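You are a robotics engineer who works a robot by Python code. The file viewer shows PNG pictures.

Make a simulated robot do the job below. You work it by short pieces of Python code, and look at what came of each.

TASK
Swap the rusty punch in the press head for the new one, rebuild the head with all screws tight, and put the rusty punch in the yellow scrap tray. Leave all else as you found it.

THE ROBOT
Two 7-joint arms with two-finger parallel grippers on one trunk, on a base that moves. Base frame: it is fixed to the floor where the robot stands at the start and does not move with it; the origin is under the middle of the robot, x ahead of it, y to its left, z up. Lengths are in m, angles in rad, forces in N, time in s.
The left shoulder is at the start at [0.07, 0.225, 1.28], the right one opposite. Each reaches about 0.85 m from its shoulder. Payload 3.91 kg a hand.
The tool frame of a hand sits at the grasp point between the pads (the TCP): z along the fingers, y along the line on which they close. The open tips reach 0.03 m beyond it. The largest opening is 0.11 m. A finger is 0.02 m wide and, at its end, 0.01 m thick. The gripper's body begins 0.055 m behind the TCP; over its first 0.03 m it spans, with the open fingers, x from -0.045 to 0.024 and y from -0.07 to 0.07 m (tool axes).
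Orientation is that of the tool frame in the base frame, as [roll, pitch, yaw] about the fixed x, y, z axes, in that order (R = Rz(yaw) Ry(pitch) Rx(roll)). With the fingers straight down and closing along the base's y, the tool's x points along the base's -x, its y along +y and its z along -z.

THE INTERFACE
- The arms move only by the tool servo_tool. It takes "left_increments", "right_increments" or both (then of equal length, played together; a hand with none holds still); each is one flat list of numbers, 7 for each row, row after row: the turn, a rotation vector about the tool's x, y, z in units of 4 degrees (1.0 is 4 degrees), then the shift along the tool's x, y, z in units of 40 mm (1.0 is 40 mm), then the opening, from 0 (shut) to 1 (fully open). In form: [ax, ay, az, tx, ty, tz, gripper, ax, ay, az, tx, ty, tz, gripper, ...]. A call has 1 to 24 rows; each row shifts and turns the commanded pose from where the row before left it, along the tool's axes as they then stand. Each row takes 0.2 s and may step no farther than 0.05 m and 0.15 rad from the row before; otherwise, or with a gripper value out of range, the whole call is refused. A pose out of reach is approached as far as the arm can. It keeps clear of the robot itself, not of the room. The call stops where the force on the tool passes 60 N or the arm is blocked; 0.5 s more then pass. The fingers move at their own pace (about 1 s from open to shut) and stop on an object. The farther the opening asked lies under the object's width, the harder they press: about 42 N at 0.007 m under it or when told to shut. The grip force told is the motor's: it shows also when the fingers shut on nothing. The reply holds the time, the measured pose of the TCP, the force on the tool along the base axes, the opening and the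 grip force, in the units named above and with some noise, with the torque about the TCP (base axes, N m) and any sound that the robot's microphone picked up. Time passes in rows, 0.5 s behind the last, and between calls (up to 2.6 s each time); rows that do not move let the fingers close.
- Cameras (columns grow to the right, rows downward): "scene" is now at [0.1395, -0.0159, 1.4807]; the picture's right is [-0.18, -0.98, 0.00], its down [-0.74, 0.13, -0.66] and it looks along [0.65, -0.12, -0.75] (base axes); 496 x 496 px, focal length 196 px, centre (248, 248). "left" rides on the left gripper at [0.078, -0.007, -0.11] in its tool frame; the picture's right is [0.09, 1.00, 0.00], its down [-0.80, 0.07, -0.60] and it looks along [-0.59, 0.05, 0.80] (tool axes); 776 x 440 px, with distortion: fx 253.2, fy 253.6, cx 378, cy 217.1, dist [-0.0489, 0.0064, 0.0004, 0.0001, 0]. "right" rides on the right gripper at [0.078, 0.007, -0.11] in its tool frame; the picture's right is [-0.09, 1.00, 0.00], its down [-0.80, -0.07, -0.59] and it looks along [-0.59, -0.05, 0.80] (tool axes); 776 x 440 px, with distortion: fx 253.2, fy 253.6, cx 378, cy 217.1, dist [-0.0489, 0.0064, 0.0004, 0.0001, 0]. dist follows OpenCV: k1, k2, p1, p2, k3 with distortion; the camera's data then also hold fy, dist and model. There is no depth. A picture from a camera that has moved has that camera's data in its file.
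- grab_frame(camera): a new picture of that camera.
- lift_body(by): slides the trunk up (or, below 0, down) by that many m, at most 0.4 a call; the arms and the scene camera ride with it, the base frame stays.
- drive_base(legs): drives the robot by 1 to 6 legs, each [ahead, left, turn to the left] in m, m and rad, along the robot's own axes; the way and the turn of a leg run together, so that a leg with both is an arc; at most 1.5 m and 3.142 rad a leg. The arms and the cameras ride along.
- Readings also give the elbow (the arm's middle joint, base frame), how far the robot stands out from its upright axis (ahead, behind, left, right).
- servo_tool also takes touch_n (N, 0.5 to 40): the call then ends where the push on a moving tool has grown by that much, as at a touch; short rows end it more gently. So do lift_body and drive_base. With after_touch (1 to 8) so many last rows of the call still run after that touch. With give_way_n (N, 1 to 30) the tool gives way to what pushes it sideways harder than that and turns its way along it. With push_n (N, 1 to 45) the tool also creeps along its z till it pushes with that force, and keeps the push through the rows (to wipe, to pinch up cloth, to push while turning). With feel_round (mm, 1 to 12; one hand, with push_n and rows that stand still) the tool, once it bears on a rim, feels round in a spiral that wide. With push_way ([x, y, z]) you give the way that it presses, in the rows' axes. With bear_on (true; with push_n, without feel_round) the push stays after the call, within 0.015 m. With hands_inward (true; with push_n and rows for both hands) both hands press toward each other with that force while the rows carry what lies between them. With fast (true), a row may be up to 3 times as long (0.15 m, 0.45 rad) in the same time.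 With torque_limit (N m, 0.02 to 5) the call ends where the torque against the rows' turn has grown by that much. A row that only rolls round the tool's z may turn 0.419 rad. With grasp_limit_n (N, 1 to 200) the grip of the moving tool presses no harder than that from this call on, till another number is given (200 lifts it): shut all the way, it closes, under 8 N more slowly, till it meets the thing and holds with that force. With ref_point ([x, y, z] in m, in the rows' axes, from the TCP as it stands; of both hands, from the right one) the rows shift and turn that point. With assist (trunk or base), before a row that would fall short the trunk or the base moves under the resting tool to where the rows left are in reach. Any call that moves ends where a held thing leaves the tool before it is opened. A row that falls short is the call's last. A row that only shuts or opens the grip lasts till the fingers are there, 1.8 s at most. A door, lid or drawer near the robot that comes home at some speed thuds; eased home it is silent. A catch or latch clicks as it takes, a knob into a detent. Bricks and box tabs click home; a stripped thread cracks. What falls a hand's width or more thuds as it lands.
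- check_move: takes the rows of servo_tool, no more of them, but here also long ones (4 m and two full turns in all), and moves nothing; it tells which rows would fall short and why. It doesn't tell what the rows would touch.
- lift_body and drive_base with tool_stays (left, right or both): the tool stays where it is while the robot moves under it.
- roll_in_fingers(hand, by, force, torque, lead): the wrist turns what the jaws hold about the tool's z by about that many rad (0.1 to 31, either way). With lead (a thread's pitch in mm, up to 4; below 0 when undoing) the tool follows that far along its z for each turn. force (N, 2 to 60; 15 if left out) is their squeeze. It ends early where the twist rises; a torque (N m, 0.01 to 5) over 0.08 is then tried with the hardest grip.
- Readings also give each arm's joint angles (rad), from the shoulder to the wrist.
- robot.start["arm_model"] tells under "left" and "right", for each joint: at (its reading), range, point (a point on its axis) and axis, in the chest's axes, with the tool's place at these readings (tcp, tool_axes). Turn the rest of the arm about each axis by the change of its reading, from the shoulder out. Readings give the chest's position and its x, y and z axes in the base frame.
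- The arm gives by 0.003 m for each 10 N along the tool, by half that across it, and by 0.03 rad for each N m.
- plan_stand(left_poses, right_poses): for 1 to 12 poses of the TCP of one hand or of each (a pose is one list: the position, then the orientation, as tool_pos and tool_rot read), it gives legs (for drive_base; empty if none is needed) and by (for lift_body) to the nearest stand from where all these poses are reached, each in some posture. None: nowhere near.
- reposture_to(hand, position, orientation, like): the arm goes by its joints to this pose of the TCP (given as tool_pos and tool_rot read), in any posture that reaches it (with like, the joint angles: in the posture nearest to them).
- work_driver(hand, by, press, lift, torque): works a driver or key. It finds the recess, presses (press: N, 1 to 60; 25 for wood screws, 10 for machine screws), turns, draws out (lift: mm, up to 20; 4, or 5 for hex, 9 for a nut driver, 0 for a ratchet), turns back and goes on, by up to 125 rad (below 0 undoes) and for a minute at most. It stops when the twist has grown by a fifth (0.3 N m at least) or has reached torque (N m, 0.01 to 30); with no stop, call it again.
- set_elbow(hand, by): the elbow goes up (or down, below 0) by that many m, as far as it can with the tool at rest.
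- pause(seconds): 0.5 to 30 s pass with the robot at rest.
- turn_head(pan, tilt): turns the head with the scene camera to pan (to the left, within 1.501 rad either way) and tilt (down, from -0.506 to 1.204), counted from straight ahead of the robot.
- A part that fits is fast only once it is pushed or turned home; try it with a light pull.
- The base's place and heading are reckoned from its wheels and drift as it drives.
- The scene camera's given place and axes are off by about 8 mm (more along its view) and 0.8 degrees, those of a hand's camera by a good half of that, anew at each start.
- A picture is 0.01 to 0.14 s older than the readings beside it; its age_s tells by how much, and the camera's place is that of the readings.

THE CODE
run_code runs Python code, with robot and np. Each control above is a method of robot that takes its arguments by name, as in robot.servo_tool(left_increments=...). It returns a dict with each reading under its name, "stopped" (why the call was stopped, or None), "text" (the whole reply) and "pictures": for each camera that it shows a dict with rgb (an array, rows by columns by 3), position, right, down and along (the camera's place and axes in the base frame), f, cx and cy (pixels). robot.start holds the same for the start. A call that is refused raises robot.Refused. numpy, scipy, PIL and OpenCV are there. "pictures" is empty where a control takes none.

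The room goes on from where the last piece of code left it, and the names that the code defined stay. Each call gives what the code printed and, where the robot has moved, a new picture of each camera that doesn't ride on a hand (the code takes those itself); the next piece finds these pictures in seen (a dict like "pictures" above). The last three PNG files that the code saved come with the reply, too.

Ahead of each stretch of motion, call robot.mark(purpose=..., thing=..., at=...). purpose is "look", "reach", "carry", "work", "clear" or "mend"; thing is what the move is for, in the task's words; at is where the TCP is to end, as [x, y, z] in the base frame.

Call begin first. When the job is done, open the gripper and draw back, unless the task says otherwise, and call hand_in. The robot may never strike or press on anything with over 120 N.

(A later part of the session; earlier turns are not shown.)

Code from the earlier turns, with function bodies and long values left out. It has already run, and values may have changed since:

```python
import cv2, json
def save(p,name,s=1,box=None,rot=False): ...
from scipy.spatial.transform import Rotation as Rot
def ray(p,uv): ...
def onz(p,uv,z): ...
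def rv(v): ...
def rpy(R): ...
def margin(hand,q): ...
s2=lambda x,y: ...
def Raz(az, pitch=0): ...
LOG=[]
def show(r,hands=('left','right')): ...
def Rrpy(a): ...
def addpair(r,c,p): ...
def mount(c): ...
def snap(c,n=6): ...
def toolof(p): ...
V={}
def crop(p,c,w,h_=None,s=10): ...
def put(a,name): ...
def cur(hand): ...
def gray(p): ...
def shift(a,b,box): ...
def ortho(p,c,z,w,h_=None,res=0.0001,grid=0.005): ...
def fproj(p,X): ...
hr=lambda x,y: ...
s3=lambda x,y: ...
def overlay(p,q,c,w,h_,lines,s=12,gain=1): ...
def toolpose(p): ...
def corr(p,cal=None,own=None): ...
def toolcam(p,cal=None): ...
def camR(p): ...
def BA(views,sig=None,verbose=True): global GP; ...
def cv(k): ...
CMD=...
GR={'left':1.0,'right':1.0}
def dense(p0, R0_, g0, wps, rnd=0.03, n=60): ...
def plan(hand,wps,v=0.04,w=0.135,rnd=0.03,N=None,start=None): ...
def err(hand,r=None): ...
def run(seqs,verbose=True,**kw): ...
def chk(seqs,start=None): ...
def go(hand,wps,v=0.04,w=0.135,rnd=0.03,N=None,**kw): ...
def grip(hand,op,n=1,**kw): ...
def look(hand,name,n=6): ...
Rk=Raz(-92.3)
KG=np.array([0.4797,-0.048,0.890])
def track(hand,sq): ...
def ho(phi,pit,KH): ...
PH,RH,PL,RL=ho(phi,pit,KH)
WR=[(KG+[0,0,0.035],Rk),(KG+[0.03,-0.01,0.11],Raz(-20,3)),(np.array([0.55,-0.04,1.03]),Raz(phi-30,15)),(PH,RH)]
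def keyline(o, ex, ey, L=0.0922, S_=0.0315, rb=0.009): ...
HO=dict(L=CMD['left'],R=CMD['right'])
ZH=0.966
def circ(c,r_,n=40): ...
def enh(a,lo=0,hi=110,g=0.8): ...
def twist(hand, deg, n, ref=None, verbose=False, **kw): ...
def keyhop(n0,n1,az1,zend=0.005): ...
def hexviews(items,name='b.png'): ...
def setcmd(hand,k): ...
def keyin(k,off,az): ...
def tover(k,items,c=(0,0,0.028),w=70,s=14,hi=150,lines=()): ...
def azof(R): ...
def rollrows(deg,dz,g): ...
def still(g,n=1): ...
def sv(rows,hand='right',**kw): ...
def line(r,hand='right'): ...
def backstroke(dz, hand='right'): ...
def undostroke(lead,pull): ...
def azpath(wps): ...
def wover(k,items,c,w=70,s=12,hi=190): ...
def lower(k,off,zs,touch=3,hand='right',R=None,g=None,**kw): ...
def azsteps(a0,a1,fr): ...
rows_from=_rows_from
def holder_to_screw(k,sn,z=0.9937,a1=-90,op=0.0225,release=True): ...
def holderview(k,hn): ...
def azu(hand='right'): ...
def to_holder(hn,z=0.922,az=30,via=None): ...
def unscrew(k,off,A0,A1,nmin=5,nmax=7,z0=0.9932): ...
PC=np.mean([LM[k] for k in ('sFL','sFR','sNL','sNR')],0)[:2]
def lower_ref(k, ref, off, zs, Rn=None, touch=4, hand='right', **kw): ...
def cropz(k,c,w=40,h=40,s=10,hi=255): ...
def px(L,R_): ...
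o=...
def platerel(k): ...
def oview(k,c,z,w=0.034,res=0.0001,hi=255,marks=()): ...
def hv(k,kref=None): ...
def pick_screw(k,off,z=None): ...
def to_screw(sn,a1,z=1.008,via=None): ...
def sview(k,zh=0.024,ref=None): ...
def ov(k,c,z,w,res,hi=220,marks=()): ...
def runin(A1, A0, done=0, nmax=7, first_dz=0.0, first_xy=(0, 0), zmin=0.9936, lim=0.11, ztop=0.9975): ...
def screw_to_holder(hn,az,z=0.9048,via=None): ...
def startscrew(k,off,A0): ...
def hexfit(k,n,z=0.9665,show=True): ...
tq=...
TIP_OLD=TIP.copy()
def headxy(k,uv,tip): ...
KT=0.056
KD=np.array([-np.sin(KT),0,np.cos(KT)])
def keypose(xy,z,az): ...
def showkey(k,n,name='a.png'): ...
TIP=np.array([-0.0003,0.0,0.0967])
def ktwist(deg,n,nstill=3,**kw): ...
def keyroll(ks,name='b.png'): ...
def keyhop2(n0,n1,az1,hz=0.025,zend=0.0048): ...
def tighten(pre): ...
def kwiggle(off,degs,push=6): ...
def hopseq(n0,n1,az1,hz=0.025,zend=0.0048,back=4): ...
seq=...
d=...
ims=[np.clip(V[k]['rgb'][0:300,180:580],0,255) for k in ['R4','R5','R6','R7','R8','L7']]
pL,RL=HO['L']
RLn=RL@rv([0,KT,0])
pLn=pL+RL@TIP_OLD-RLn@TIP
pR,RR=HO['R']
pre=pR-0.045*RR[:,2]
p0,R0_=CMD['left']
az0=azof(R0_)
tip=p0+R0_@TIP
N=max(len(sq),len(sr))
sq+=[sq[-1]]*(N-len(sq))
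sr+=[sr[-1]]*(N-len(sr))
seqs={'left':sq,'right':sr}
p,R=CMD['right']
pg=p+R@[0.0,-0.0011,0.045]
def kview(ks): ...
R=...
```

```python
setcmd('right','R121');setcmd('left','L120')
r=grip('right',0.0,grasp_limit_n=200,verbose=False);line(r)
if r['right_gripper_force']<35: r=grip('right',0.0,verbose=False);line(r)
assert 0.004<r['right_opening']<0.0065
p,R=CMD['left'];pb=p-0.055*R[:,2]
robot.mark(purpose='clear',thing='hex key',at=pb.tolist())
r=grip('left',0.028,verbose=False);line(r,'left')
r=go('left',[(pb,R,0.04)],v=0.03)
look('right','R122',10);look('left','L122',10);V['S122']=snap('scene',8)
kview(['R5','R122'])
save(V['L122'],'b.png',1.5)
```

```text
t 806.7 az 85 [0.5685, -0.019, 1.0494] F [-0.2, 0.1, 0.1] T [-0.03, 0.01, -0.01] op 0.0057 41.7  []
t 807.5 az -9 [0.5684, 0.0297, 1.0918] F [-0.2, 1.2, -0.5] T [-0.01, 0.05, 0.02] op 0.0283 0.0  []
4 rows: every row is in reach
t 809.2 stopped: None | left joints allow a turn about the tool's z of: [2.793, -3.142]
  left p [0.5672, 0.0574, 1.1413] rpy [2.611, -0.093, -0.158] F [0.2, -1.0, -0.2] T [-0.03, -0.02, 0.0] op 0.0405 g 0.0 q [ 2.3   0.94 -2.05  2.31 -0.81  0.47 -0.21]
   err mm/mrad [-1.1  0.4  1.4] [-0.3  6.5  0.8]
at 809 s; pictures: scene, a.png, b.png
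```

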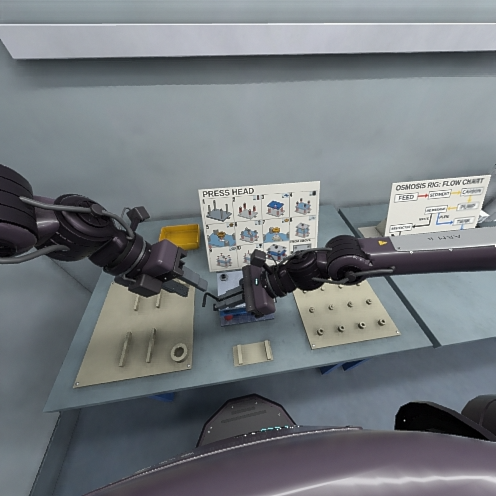

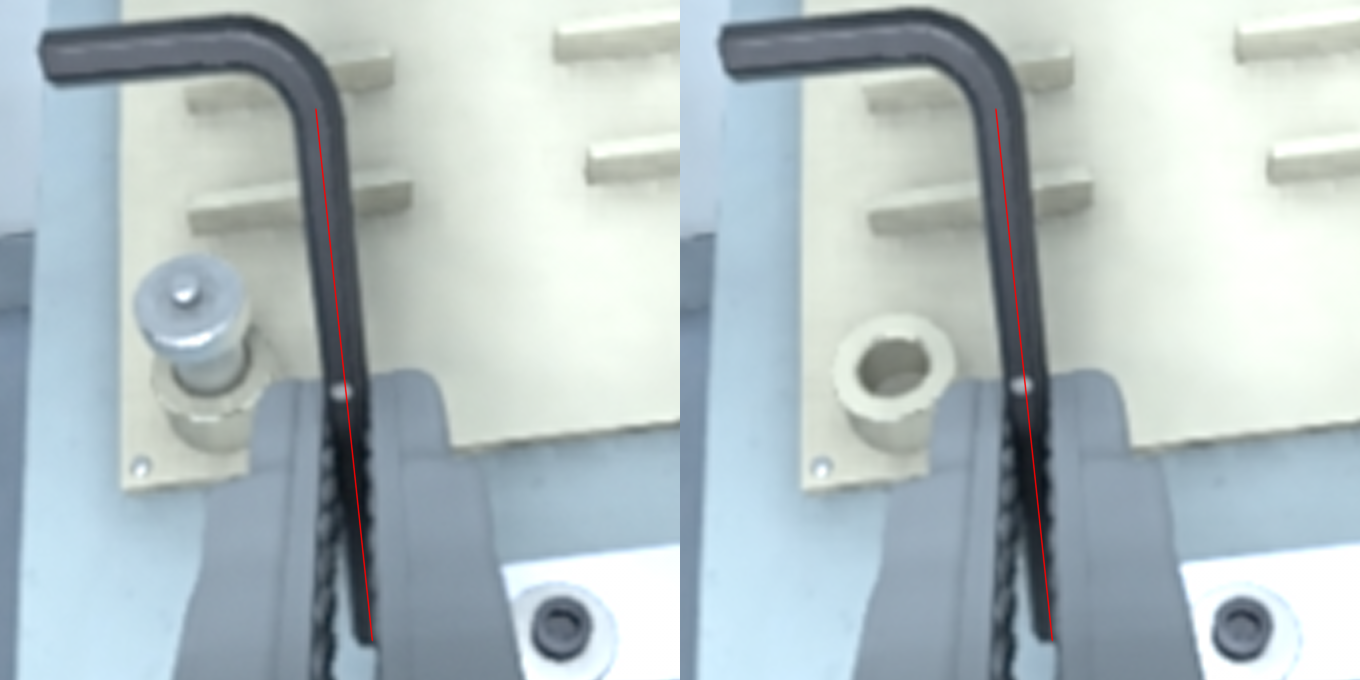

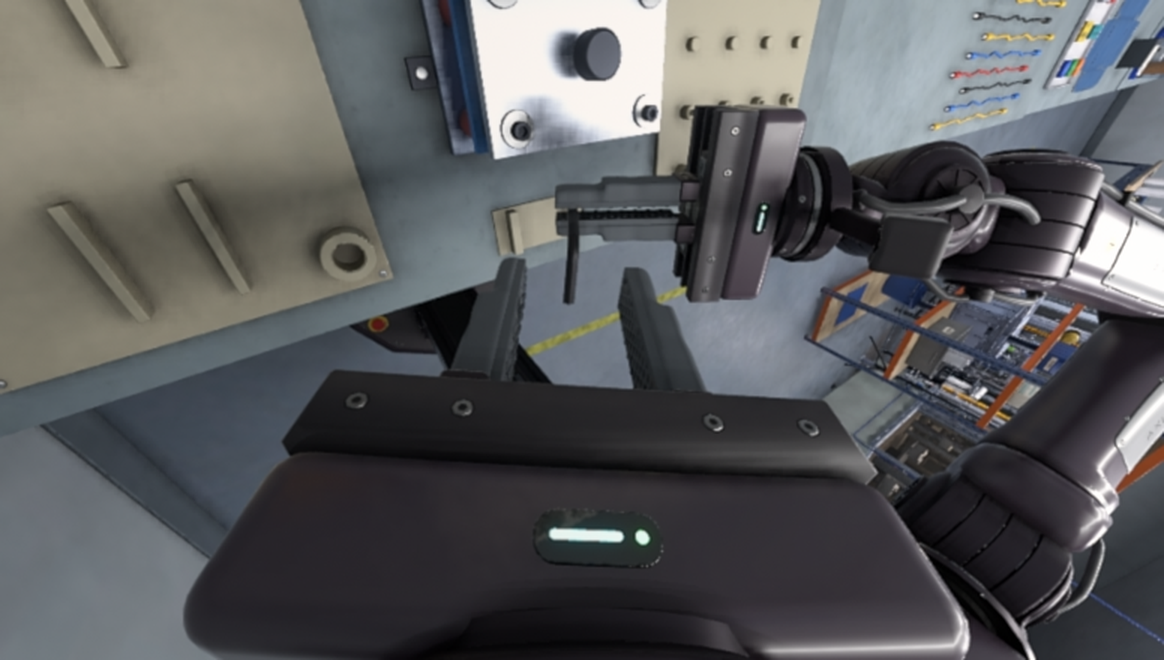

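```python
ims=[np.clip(crop(V['L95'],(660,60),240,160,3),0,255),np.clip(crop(V['R122'],(650,110),240,160,3),0,255)]
a=np.hstack(ims);b=np.hstack([np.clip(crop(V['S122'],(181,238),72,48,10),0,255),np.clip(crop(V['L18'],(660,60),240,160,3),0,255)])
put(np.vstack([a,b]),'a.png')
put(np.hstack([ortho(corr(V[k]),(1.0,0.16),0.895,0.26,res=0.0005,grid=0.02) for k in ('L95','R122','S122')]),'b.png')
```

```text
at 809 s; pictures: a.png, b.png
```

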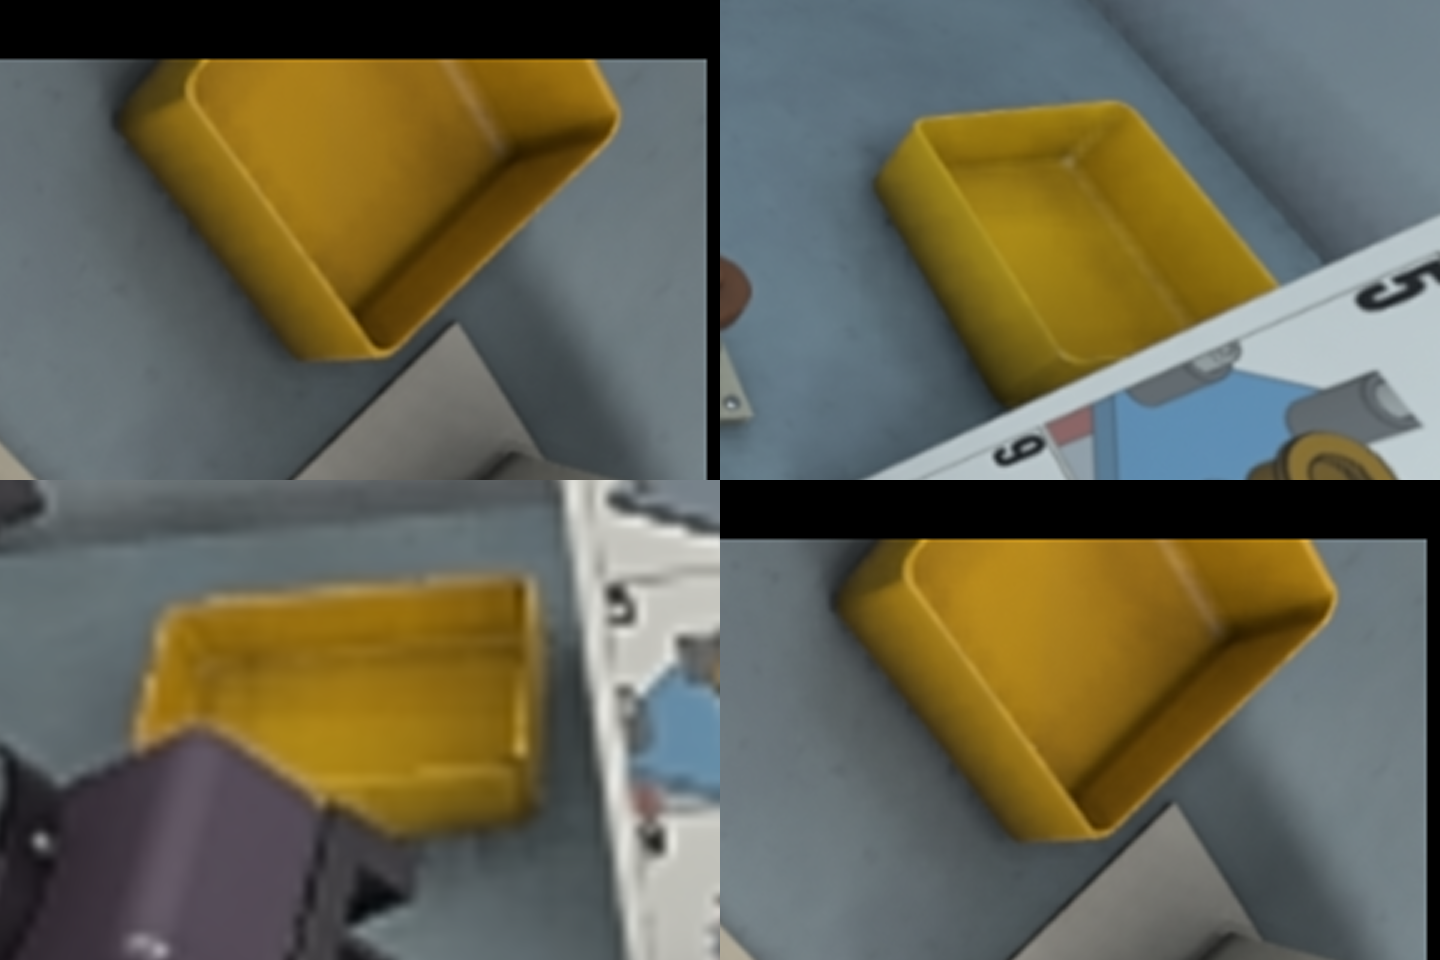

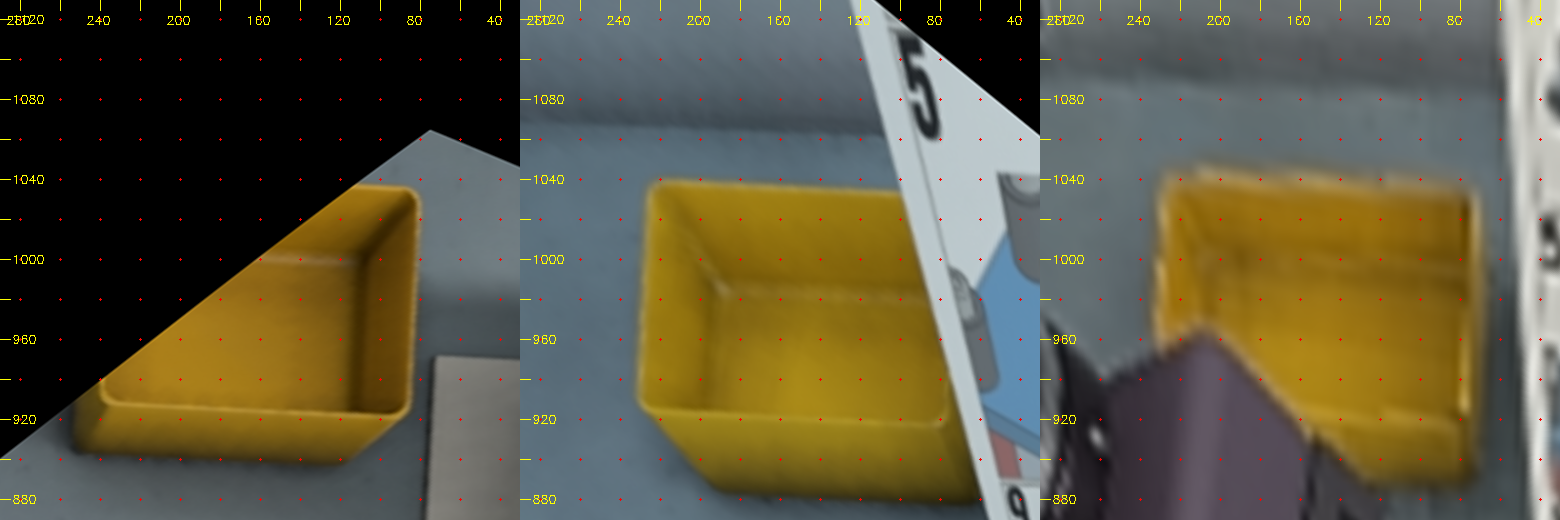

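```python
setcmd('left','L122');setcmd('right','R122')
KP=np.array([0.4792,-0.0476,0.899])
sr=plan('right',[WR[2],WR[1],(KP+[0,0,0.026],Rk),(KP,Rk)],rnd=[0.03,0.03,0.012],w=0.145)
PU=np.array([0.766,0.1252,0.957])
sq=plan('left',[([0.66,0.125,1.11],Raz(-3,0),0.05),(PU+[0,0,0.06],Raz(0),0.055),(PU,Raz(0),0.055)],rnd=[0.05,0.03],v=0.025)
N=max(len(sq),len(sr));print(len(sq),len(sr));sq+=[sq[-1]]*(N-len(sq));sr+=[sr[-1]]*(N-len(sr))
seqs={'left':sq,'right':sr}
if chk(seqs):
    robot.mark(purpose='carry',thing='hex key back to its rest',at=KG.tolist())
    r=run(seqs)
    look('right','R123',10);look('left','L123',10)
    put(np.hstack([np.clip(crop(V[k],(365,140),200,200,3.5),0,255) for k in ('R4','R123')]),'a.png')
    t,R=V['L123']['tool'];print(t,V['R123']['tool'][0])
    put(tover('L123',[((0,0,t[2]-0.917),0.0177)],c=(0,0,0.035),w=110,s=7),'b.png')
```

```text
15 27
27 rows: every row is in reach
t 812.7 stopped: None | left joints allow a turn about the tool's z of: [2.618, -3.665] / right joints allow a turn about the tool's z of: [2.618, -3.491]
  left p [0.7654, 0.1245, 0.9653] rpy [3.142, -0.004, -0.005] F [-0.4, 0.3, 1.0] T [0.02, -0.01, -0.03] op 0.0542 g 0.1 q [ 1.84  0.31 -2.22  1.35 -1.07  0.37 -0.53]
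  right p [0.5215, -0.0506, 1.008] rpy [-3.117, -0.108, -0.005] F [-0.8, -0.2, 0.0] T [0.02, 0.03, 0.02] op 0.0057 g 42.0 q [ 1.92  0.35 -1.92  2.28 -1.2   0.    0.33]
   err mm/mrad [-0.6 -0.7  0.5] [ 0.4 -4.  -5. ]
   err mm/mrad [0.6 1.9 0.7] [-3.2 -2.6 -2.2]
t 815.7 stopped: None | left joints allow a turn about the tool's z of: [2.618, -3.665] / right joints allow a turn about the tool's z of: [1.222, -5.061]
  left p [0.7667, 0.1252, 0.9557] rpy [3.142, -0.004, -0.005] F [-0.7, 0.3, 0.7] T [-0.01, 0.0, -0.01] op 0.0542 g 0.0 q [ 1.83  0.31 -2.22  1.34 -1.06  0.36 -0.53]
  right p [0.4795, -0.048, 0.8976] rpy [-3.137, 0.003, -1.61] F [-0.4, 0.9, 0.0] T [0.01, -0.01, -0.03] op 0.0057 g 41.8 q [ 1.59  0.26 -2.05  2.15 -1.16 -0.24  1.87]
   err mm/mrad [ 0.7  0.  -1.3] [ 0.4 -4.  -5. ]
   err mm/mrad [ 0.3 -0.4 -1.4] [ 2.8 -4.7  0.9]
[0.7664 0.1245 0.956 ] [ 0.4797 -0.048   0.897 ]
at 816 s; pictures: scene, a.png, b.png
```

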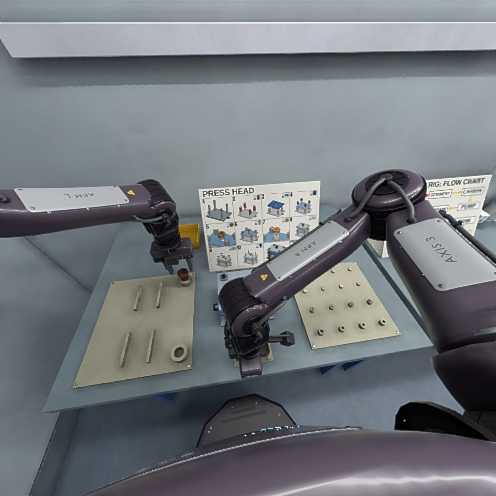

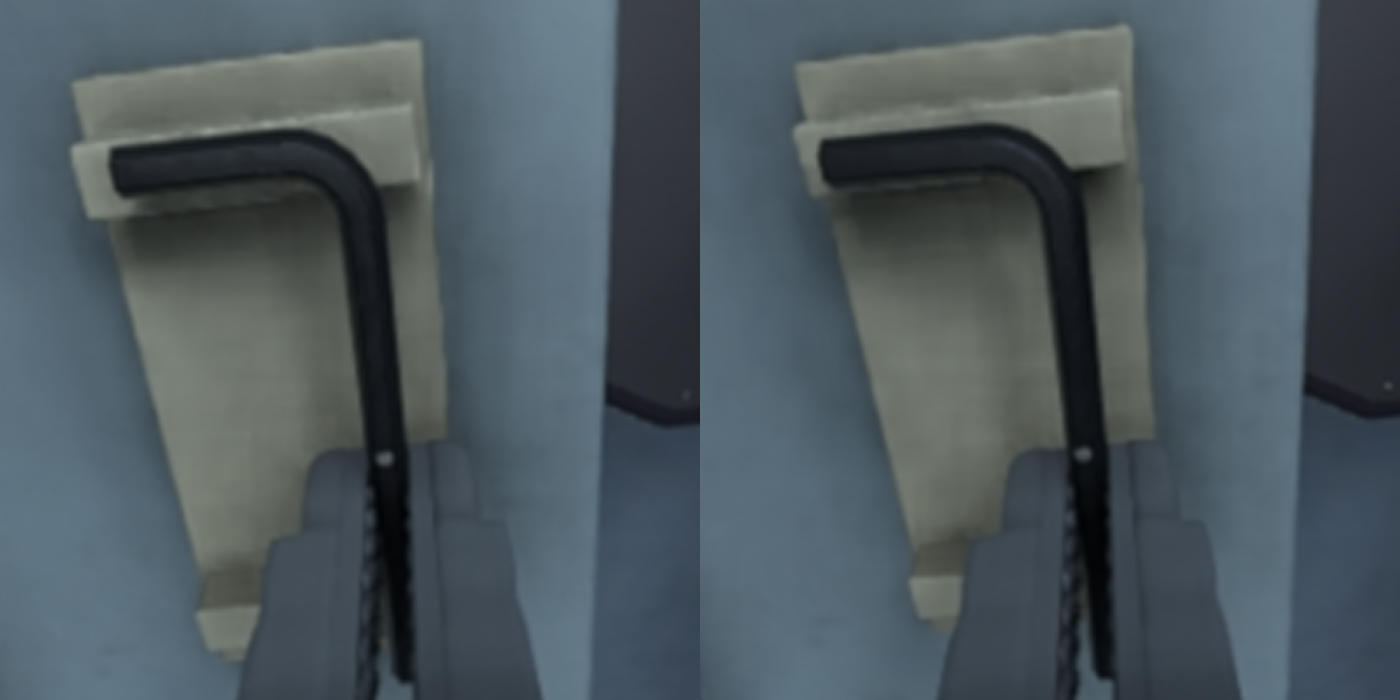

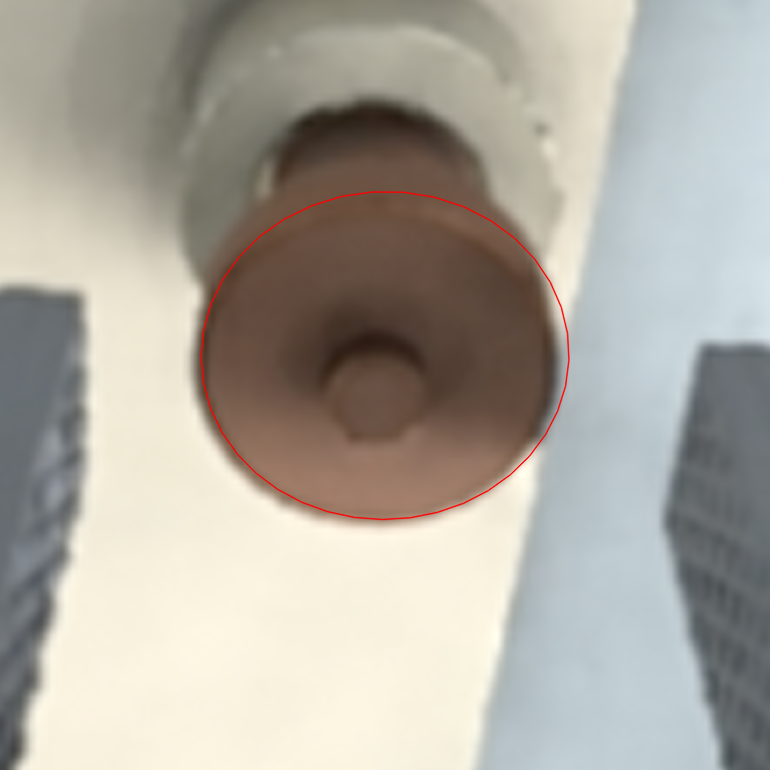

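```python
robot.mark(purpose='carry',thing='hex key onto its rest',at=KG.tolist())
r=lower('R123',(-0.0003,0.0005),[0.8955,0.894,0.8925,0.891,0.890,0.889,0.888,0.887,0.886],touch=2.5,R=Rk)
look('right','R124',10);print(V['R124']['tool'][0])
put(np.hstack([np.clip(crop(V[k],(365,140),200,200,3.5),0,255) for k in ('R4','R124')]),'a.png')
```

```text
t 817.4 az -92 [0.4793, -0.0453, 0.8925] F [-0.2, -0.7, -0.4] T [0.0, 0.01, -0.01] op 0.0057 42.3 stopped in row 6 (right hand): the force on the tool changed by as much as was asked; the  []
[ 0.4795 -0.046   0.8931]
at 817 s; pictures: scene, a.png
```

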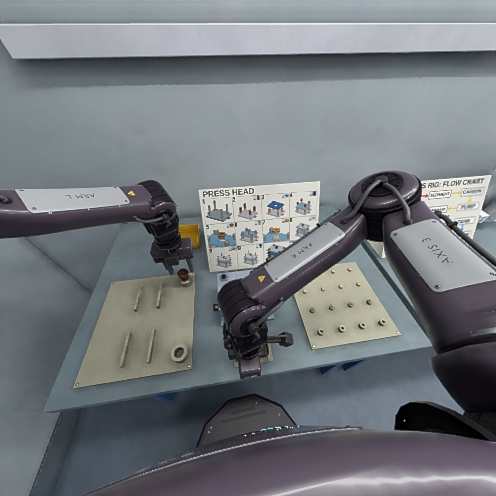

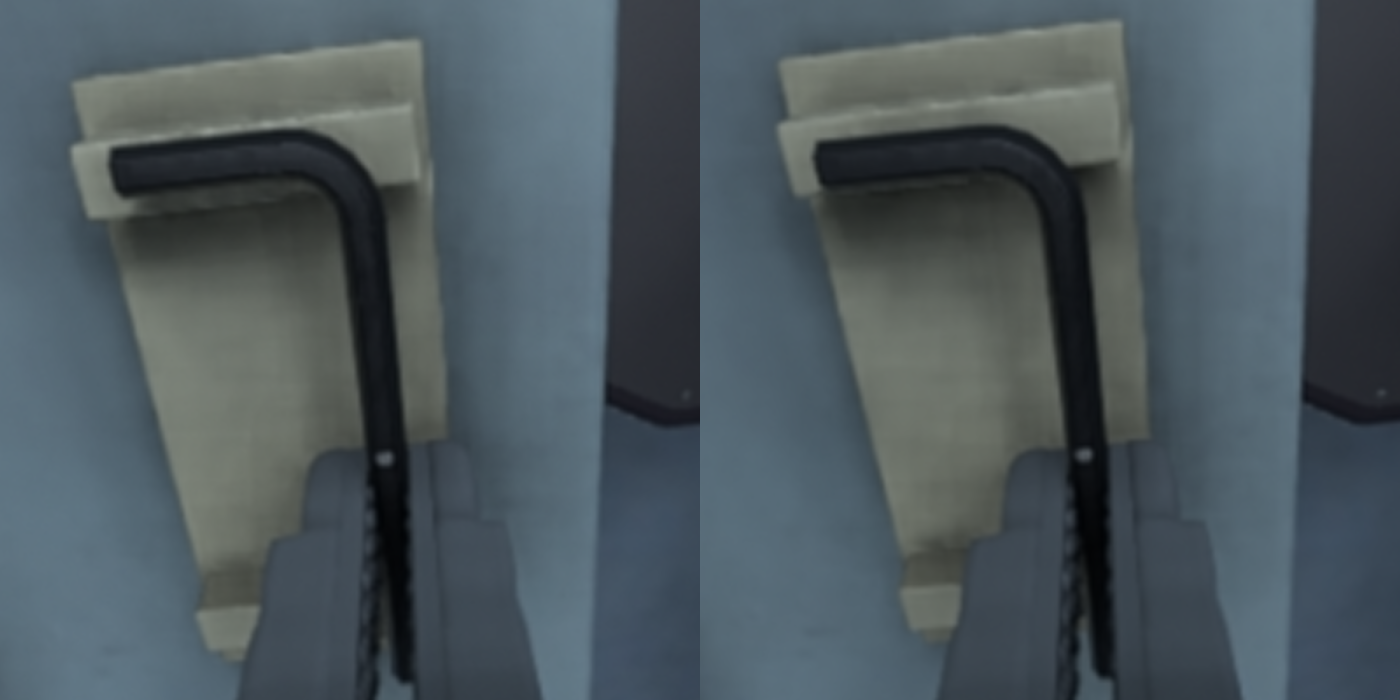

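```python
setcmd('right','R124');p,R=CMD['right'];q=p+R@[0.0018,0,0]
r=run({'right':[(q,Rk,0),(q+[0,0,-0.0012],Rk,0),(q+[0,0,-0.002],Rk,0)]},verbose=False);line(r)
robot.mark(purpose='clear',thing='hex key',at=(q+[0,0,0.05]).tolist())
r=grip('right',0.024,verbose=False);line(r)
setcmd('left','L123');pl,Rl=CMD['left'];PG=pl+Rl@[0,-0.0009,0];PG[2]=0.933
sr=plan('right',[(q+[0,0,0.055],Rk,0.03)],N=5);sq=plan('left',[(PG,Raz(0),0.05)],N=5)
r=run({'left':sq,'right':sr})
look('right','R125',10);look('left','L125',10)
put(np.hstack([np.clip(crop(V[k],(365,140),240,240,3),0,255) for k in ('R3','R125')]),'a.png')
t,R=V['L125']['tool'];print(t)
put(tover('L125',[((0,0,t[2]-0.917),0.0177)],c=(0,0,0.025),w=110,s=7),'b.png')
```

```text
t 818.1 az -92 [0.4781, -0.0485, 0.8924] F [-0.4, 0.9, 1.6] T [-0.13, -0.03, 0.01] op 0.0057 41.7  []
t 819.1 az -92 [0.4788, -0.049, 0.8919] F [0.0, -0.7, -0.8] T [0.02, 0.04, 0.0] op 0.0238 0.1  []
t 820.7 stopped: None | left joints allow a turn about the tool's z of: [2.618, -3.84] / right joints allow a turn about the tool's z of: [1.047, -5.236]
  left p [0.7658, 0.1255, 0.9343] rpy [3.14, 0.003, 0.004] F [-0.2, -0.6, -0.4] T [0.0, 0.02, -0.03] op 0.0507 g 0.1 q [ 1.75  0.31 -2.2   1.3  -1.05  0.32 -0.55]
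  right p [0.4788, -0.0479, 0.9478] rpy [-3.139, 0.0, -1.612] F [0.1, 0.5, -0.6] T [-0.04, -0.01, -0.01] op 0.0296 g 0.0 q [ 1.69  0.3  -1.94  2.24 -1.23 -0.12  1.94]
   err mm/mrad [-0.6  0.1  1.3] [-1.6  3.   4. ]
   err mm/mrad [-0.6 -0.1 -0.3] [-0.1 -2.6 -1.1]
[0.7666 0.1254 0.9344]
at 821 s; pictures: scene, a.png, b.png
```

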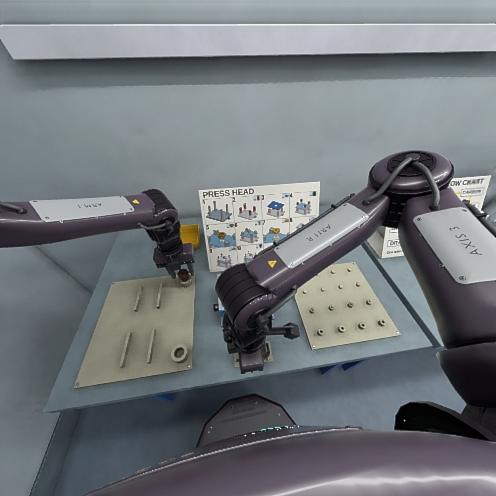

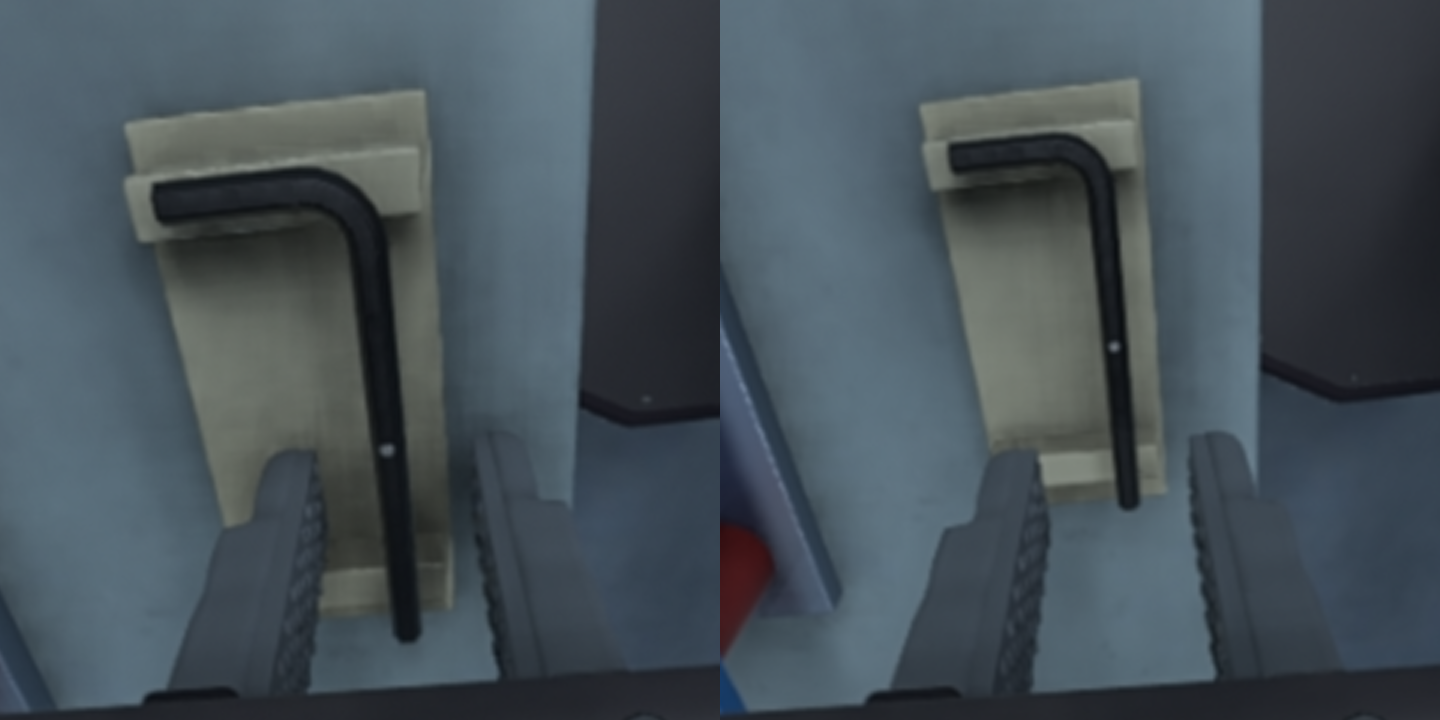

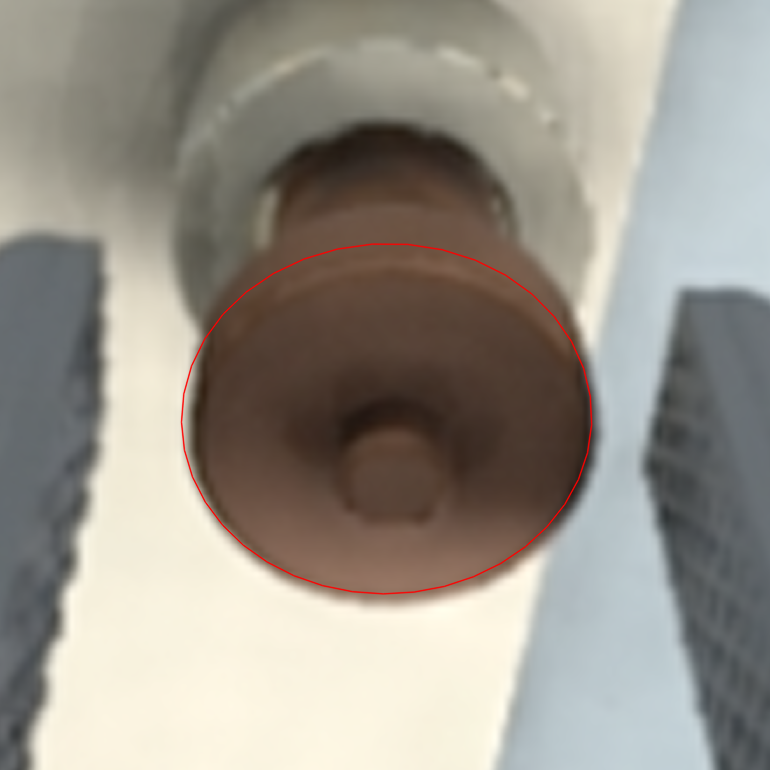

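```python
setcmd('left','L125');setcmd('right','R125')
p,R=CMD['left']
PT=np.array([0.0,0,0.076])
PE=np.array([0.947,0.165,0.928]);RE=Raz(0,55)
g0=GR['left'];GR['left']=0.0
sq=plan('left',[(p+[0,0,0.06],Raz(0)),([0.86,0.15,1.008],Raz(0,26)),(PE+[0,0,0.04],Raz(0,52)),(PE,RE)],rnd=[0.015,0.04,0.02],v=0.03,w=0.11)
GR['left']=g0
pr,Rr=CMD['right']
sr=plan('right',[(pr+[-0.005,-0.03,0.07],Raz(-80),0.05),([0.47,-0.30,1.10],Raz(-20,10),0.09)],rnd=0.04)
N=max(len(sq),len(sr));print(len(sq),len(sr));sq+=[sq[-1]]*(N-len(sq));sr+=[sr[-1]]*(N-len(sr))
print(np.round([q+R_@PT for q,R_,g in sq],3))
ok=chk({'left':sq,'right':sr})
print(robot.check_move(left_increments=rows_from(*CMD['left'],sq[::2]+[(PE+[0,0,-0.03],RE,0)]))['text'])
```

```text
14 12
[[0.767 0.125 0.871]
 [0.767 0.125 0.896]
 [0.776 0.127 0.918]
 [0.803 0.132 0.923]
 [0.832 0.138 0.927]
 [0.86  0.143 0.932]
 [0.888 0.148 0.934]
 [0.915 0.152 0.934]
 [0.941 0.156 0.931]
 [0.966 0.16  0.927]
 [0.991 0.163 0.923]
 [1.007 0.165 0.91 ]
 [1.009 0.165 0.893]
 [1.009 0.165 0.884]]
14 rows: right hand would fall short: row 5, 6, 7, 8, 9, 10, 11, 12 (row 5: joint 4, 5 at its end (1 is at the shoulder); short by 0.015 m and 0.07 rad; the last pose is in reach with the trunk moved by -0.15 m; with assist the robot looks for a place from which the rows are in reach)
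every row is in reach
at 821 s; pictures: scene
```

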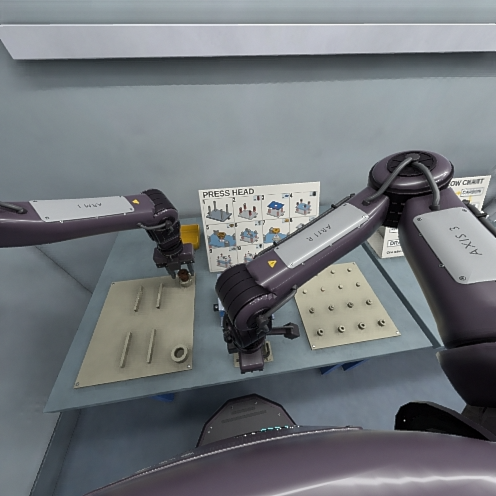

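```python
sr=plan('right',[(pr+[0.015,-0.04,0.06],Raz(-82),0.05),([0.57,-0.36,1.06],Raz(-30,5),0.09)],rnd=0.04)
sr+=[sr[-1]]*(len(sq)-len(sr));print(len(sr),len(sq))
if chk({'left':sq,'right':sr}):
    robot.mark(purpose='reach',thing='rusty punch',at=p.tolist())
    r=grip('left',0.0,verbose=False);line(r,'left')
    if r['left_gripper_force']<35: r=grip('left',0.0,verbose=False);line(r,'left')
    assert 0.033<r['left_opening']<0.037
    robot.mark(purpose='carry',thing='rusty punch to the yellow scrap tray',at=(PE+[0,0,-0.022]).tolist())
    r=run({'left':sq,'right':sr})
    look('left','L126',10);V['S126']=snap('scene',8)
    save(V['L126'],'a.png',1.6);put(np.clip(crop(V['S126'],(181,238),90,80,10),0,255),'b.png')
```

```text
14 14
14 rows: every row is in reach
t 822.4 az 0 [0.7659, 0.1253, 0.9338] F [-0.2, 0.0, 0.0] T [0.0, 0.02, 0.0] op 0.0351 42.1  []
t 826.7 stopped: None | left joints allow a turn about the tool's z of: [2.443, -5.585] / right joints allow a turn about the tool's z of: [3.142, -2.618]
  left p [0.9471, 0.164, 0.9271] rpy [-3.136, -0.957, -0.008] F [1.4, 1.0, -2.3] T [-0.03, 0.07, -0.01] op 0.0351 g 41.8 q [ 1.5   0.44 -2.16  1.16 -0.26 -0.5  -0.91]
  right p [0.5718, -0.3594, 1.0602] rpy [3.141, -0.088, -0.523] F [0.0, 0.9, 0.6] T [0.0, -0.02, -0.02] op 0.0898 g 0.0 q [ 2.6   1.36 -2.53  2.22 -1.48  0.09 -0.27]
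   err mm/mrad [ 0.1 -1.  -0.9] [ 3.2  2.9 -3.4]
   err mm/mrad [1.8 0.6 0.2] [-0.9 -0.3  0.5]
at 827 s; pictures: scene, a.png, b.png
```

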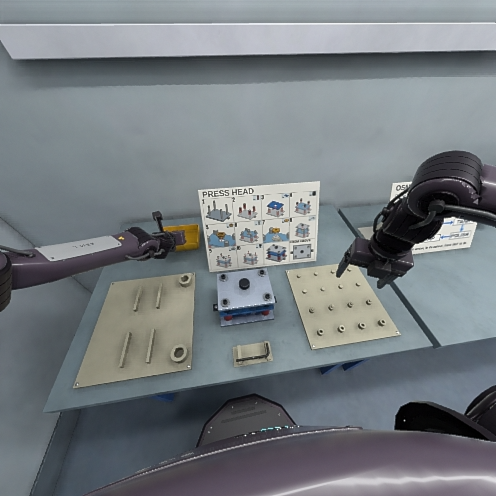

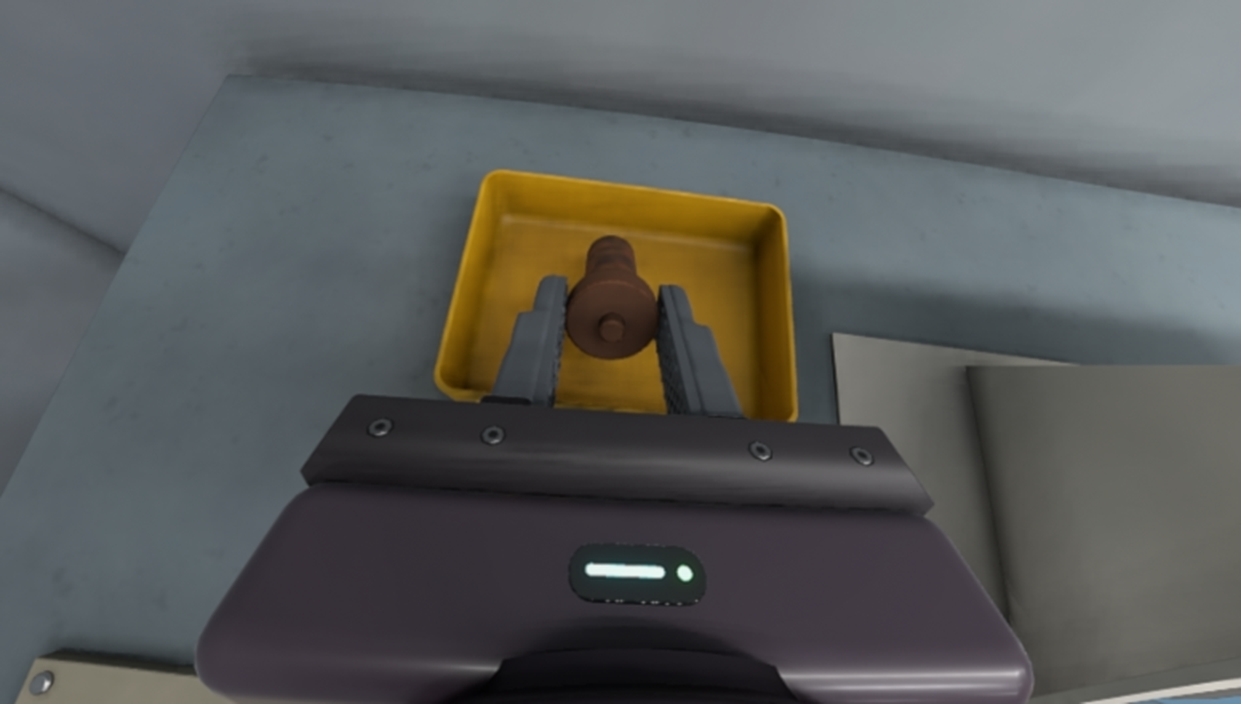

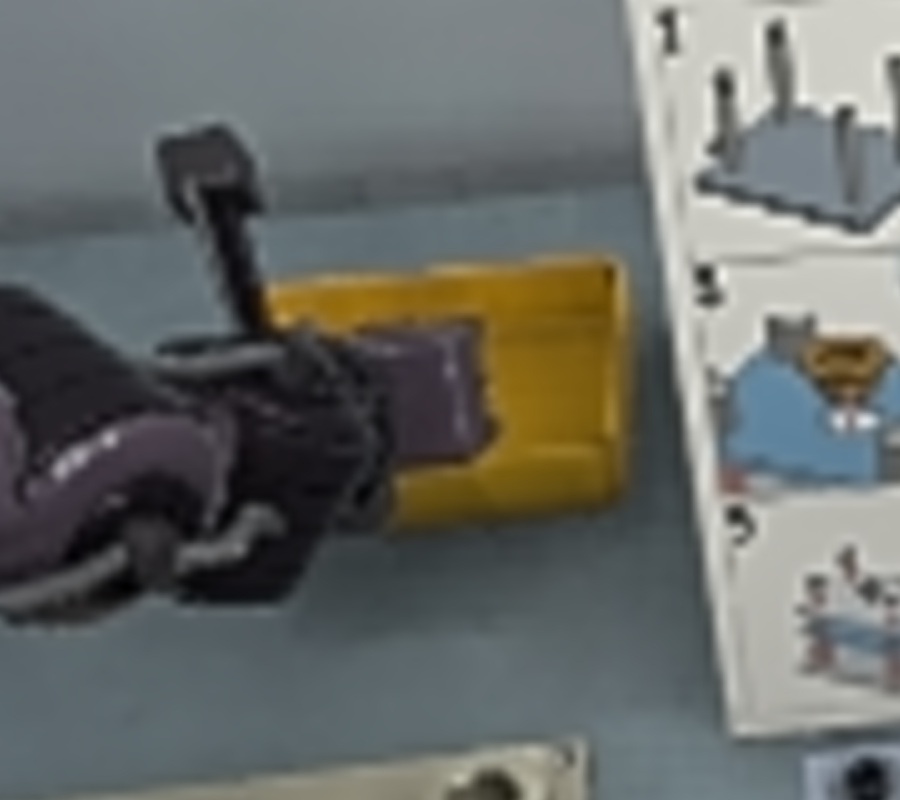

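```python
q=corr(V['L126']);t,R=V['L126']['tool']
for nm,uv,z in [('far rim',(610,184),0.89),('near rim',(610,411),0.89),('far floor',(610,228),0.853),('left',(462,280),0.89),('right',(791,300),0.89)]:
    print(nm,np.round(onz(q,np.array(uv)/1.6,z),3))
tq=toolcam(V['L126']);o,d=ray(tq,np.array([610,236])/1.6);print('tip z_tool',o+d*(0.010-o[0])/d[0])
setcmd('left','L126');p,R=CMD['left']
seq=[(np.array([p[0]+0.002*min(1,i/3),p[1],z]),RE,0) for i,z in enumerate(list(np.arange(0.923,0.9105,-0.004))+list(np.arange(0.909,0.8955,-0.0015)))]
r=run({'left':seq},verbose=False,touch_n=2.5);line(r,'left')
look('left','L127',10);save(V['L127'],'a.png',1.6)
```

```text
Traceback (most recent call last):
  File "code170", line 3, in <module>
    print(nm,np.round(onz(q,np.array(uv)/1.6,z),3))
                      ~~~^^^^^^^^^^^^^^^^^^^^^^
  File "code3", line 18, in onz
    o,d=ray(p,uv); return o+d*(z-o[2])/d[2]
        ~~~^^^^^^
  File "code3", line 10, in ray
    n=cv2.undistortPointsIter(np.array([[uv]],float),K(p),D(p),None,None,(3,50,1e-10))[0,0]
                                                     ~^^^
TypeError: 'list' object is not callable
at 827 s; pictures: none, as the robot has not moved
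```

```python
def K(p): return np.array([[p['f'],0,p['cx']],[0,p.get('fy',p['f']),p['cy']],[0,0,1.]])
q=corr(V['L126']);t,R=V['L126']['tool']
for nm,uv,z in [('far rim',(610,184),0.89),('near rim',(610,411),0.89),('far floor',(610,228),0.853),('left',(462,280),0.89),('right',(791,300),0.89)]:
    print(nm,np.round(onz(q,np.array(uv)/1.6,z),3))
tq=toolcam(V['L126']);o,d=ray(tq,np.array([610,236])/1.6);print('tip z_tool',o+d*(0.010-o[0])/d[0])
setcmd('left','L126');p,R=CMD['left']
seq=[(np.array([p[0]+0.002*min(1,i/3),p[1],z]),RE,0) for i,z in enumerate(list(np.arange(0.923,0.9105,-0.004))+list(np.arange(0.909,0.8955,-0.0015)))]
r=run({'left':seq},verbose=False,touch_n=2.5);line(r,'left')
look('left','L127',10);save(V['L127'],'a.png',1.6)
```

```text
far rim [1.047 0.166 0.89 ]
near rim [0.931 0.161 0.89 ]
far floor [1.047 0.163 0.853]
left [0.987 0.231 0.89 ]
right [0.989 0.076 0.89 ]
tip z_tool [ 0.01   -0.001   0.0758]
t 829.2 az 0 [0.9482, 0.1634, 0.9053] F [1.0, -0.1, -0.2] T [-0.02, -0.05, -0.01] op 0.0351 41.8 stopped in row 10 (left hand): the force on the tool changed by as much as was asked; the  []
at 829 s; pictures: scene, a.png
```

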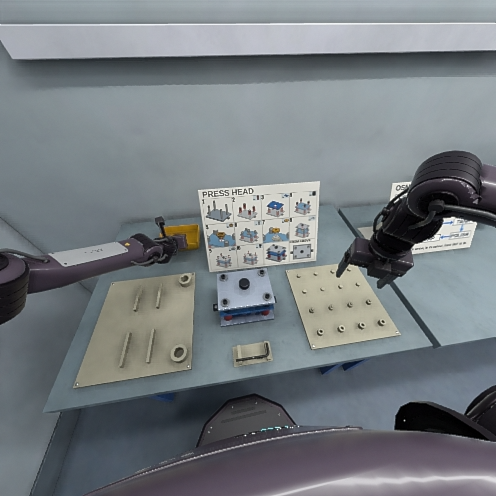

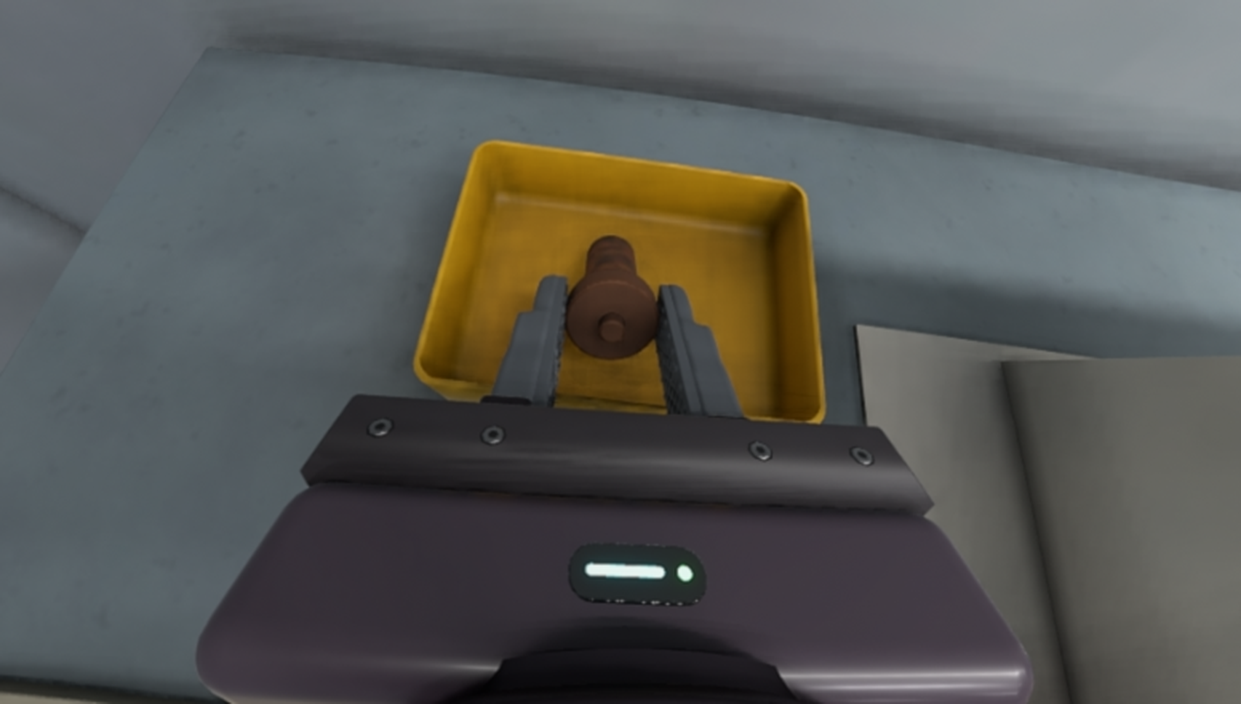

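```python
setcmd('left','L127');p,R=CMD['left']
robot.mark(purpose='clear',thing='rusty punch',at=[0.66,0.34,1.08])
r=grip('left',0.056,n=2,verbose=False);line(r,'left')
r=go('left',[(p+[-0.005,0,0.035],RE,0.06),([0.895,0.175,0.99],Raz(0,48),0.07)],rnd=0.02,v=0.03)
look('left','L128',10);save(V['L128'],'a.png',1.6)
print([ (r['time_s'],l) for r in LOG for l in r['text'].split('\n') if any(w in l.lower() for w in('sound','heard','microph','click','thud','crack'))])
```

```text
t 830.1 az -0 [0.9482, 0.1644, 0.9072] F [-0.2, 0.2, 0.9] T [0.02, 0.03, -0.03] op 0.0564 0.1  []
6 rows: every row is in reach
t 832.2 stopped: None | left joints allow a turn about the tool's z of: [2.443, -6.283]
  left p [0.8953, 0.1763, 0.9906] rpy [-3.141, -0.833, -0.005] F [-0.1, -0.3, 0.2] T [0.0, 0.0, 0.0] op 0.0689 g 0.1 q [ 1.66  0.63 -2.06  1.48 -0.56 -0.5  -0.84]
   err mm/mrad [0.3 1.3 0.6] [ 0.4  4.8 -4.6]
[]
at 832 s; pictures: scene, a.png
```

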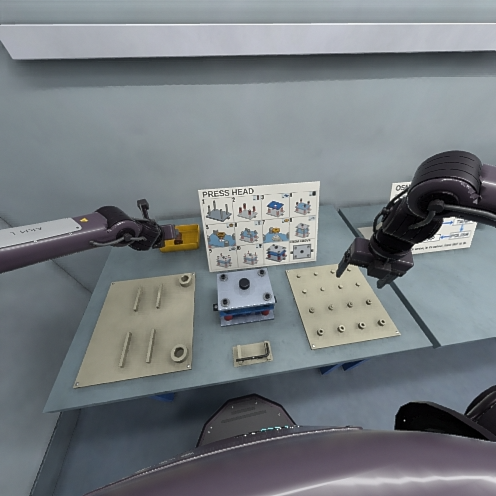

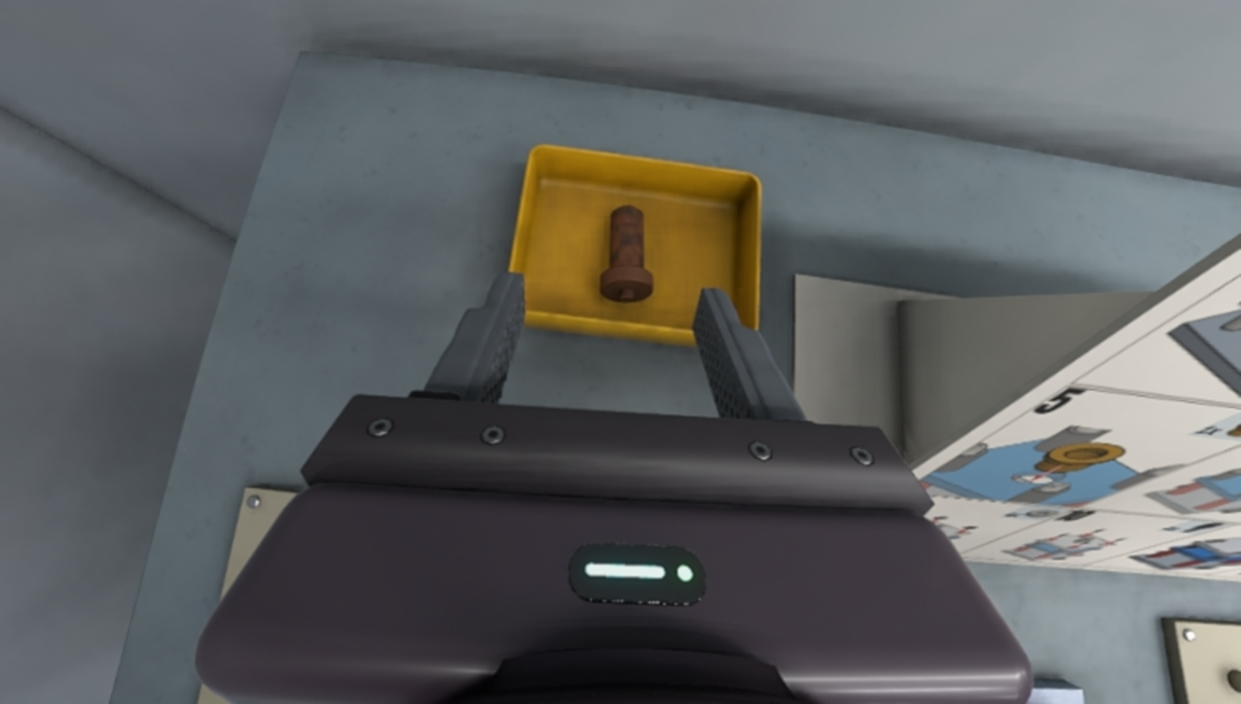

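```python
r=go('left',[([0.66,0.33,1.08],Raz(15,15),0.09)])
V['S129']=snap('scene',16);look('left','L129',10);look('right','R129',10)
put(np.vstack([np.clip(crop(V[k],(255,275),340,200,4),0,255) for k in ('S2','S129')]),'a.png')
put(np.vstack([np.clip(V[k]['rgb'],0,255) for k in ('L129','R129')]),'b.png')
hs=[ov(k,PC,0.9585,0.19,0.0003,hi=255) for k in ('R41','R95')]
put(np.hstack([np.clip(crop(V[k],fproj(corr(V[k]),[0.63,-0.07,0.93]),170,140,5),0,255) for k in ('L18','L129')]),'c.png')
```

```text
10 rows: every row is in reach
t 834.7 stopped: None | left joints allow a turn about the tool's z of: [2.443, -3.491]
  left p [0.6605, 0.3334, 1.0824] rpy [3.141, -0.252, 0.26] F [-0.2, -0.1, 0.3] T [-0.01, -0.04, 0.0] op 0.0899 g 0.0 q [ 2.1   1.25 -1.99  2.02 -1.44 -0.03 -0.56]
   err mm/mrad [0.5 3.4 2.4] [-3.1  9.3 -1.9]
at 835 s; pictures: scene, a.png, b.png, c.png
```

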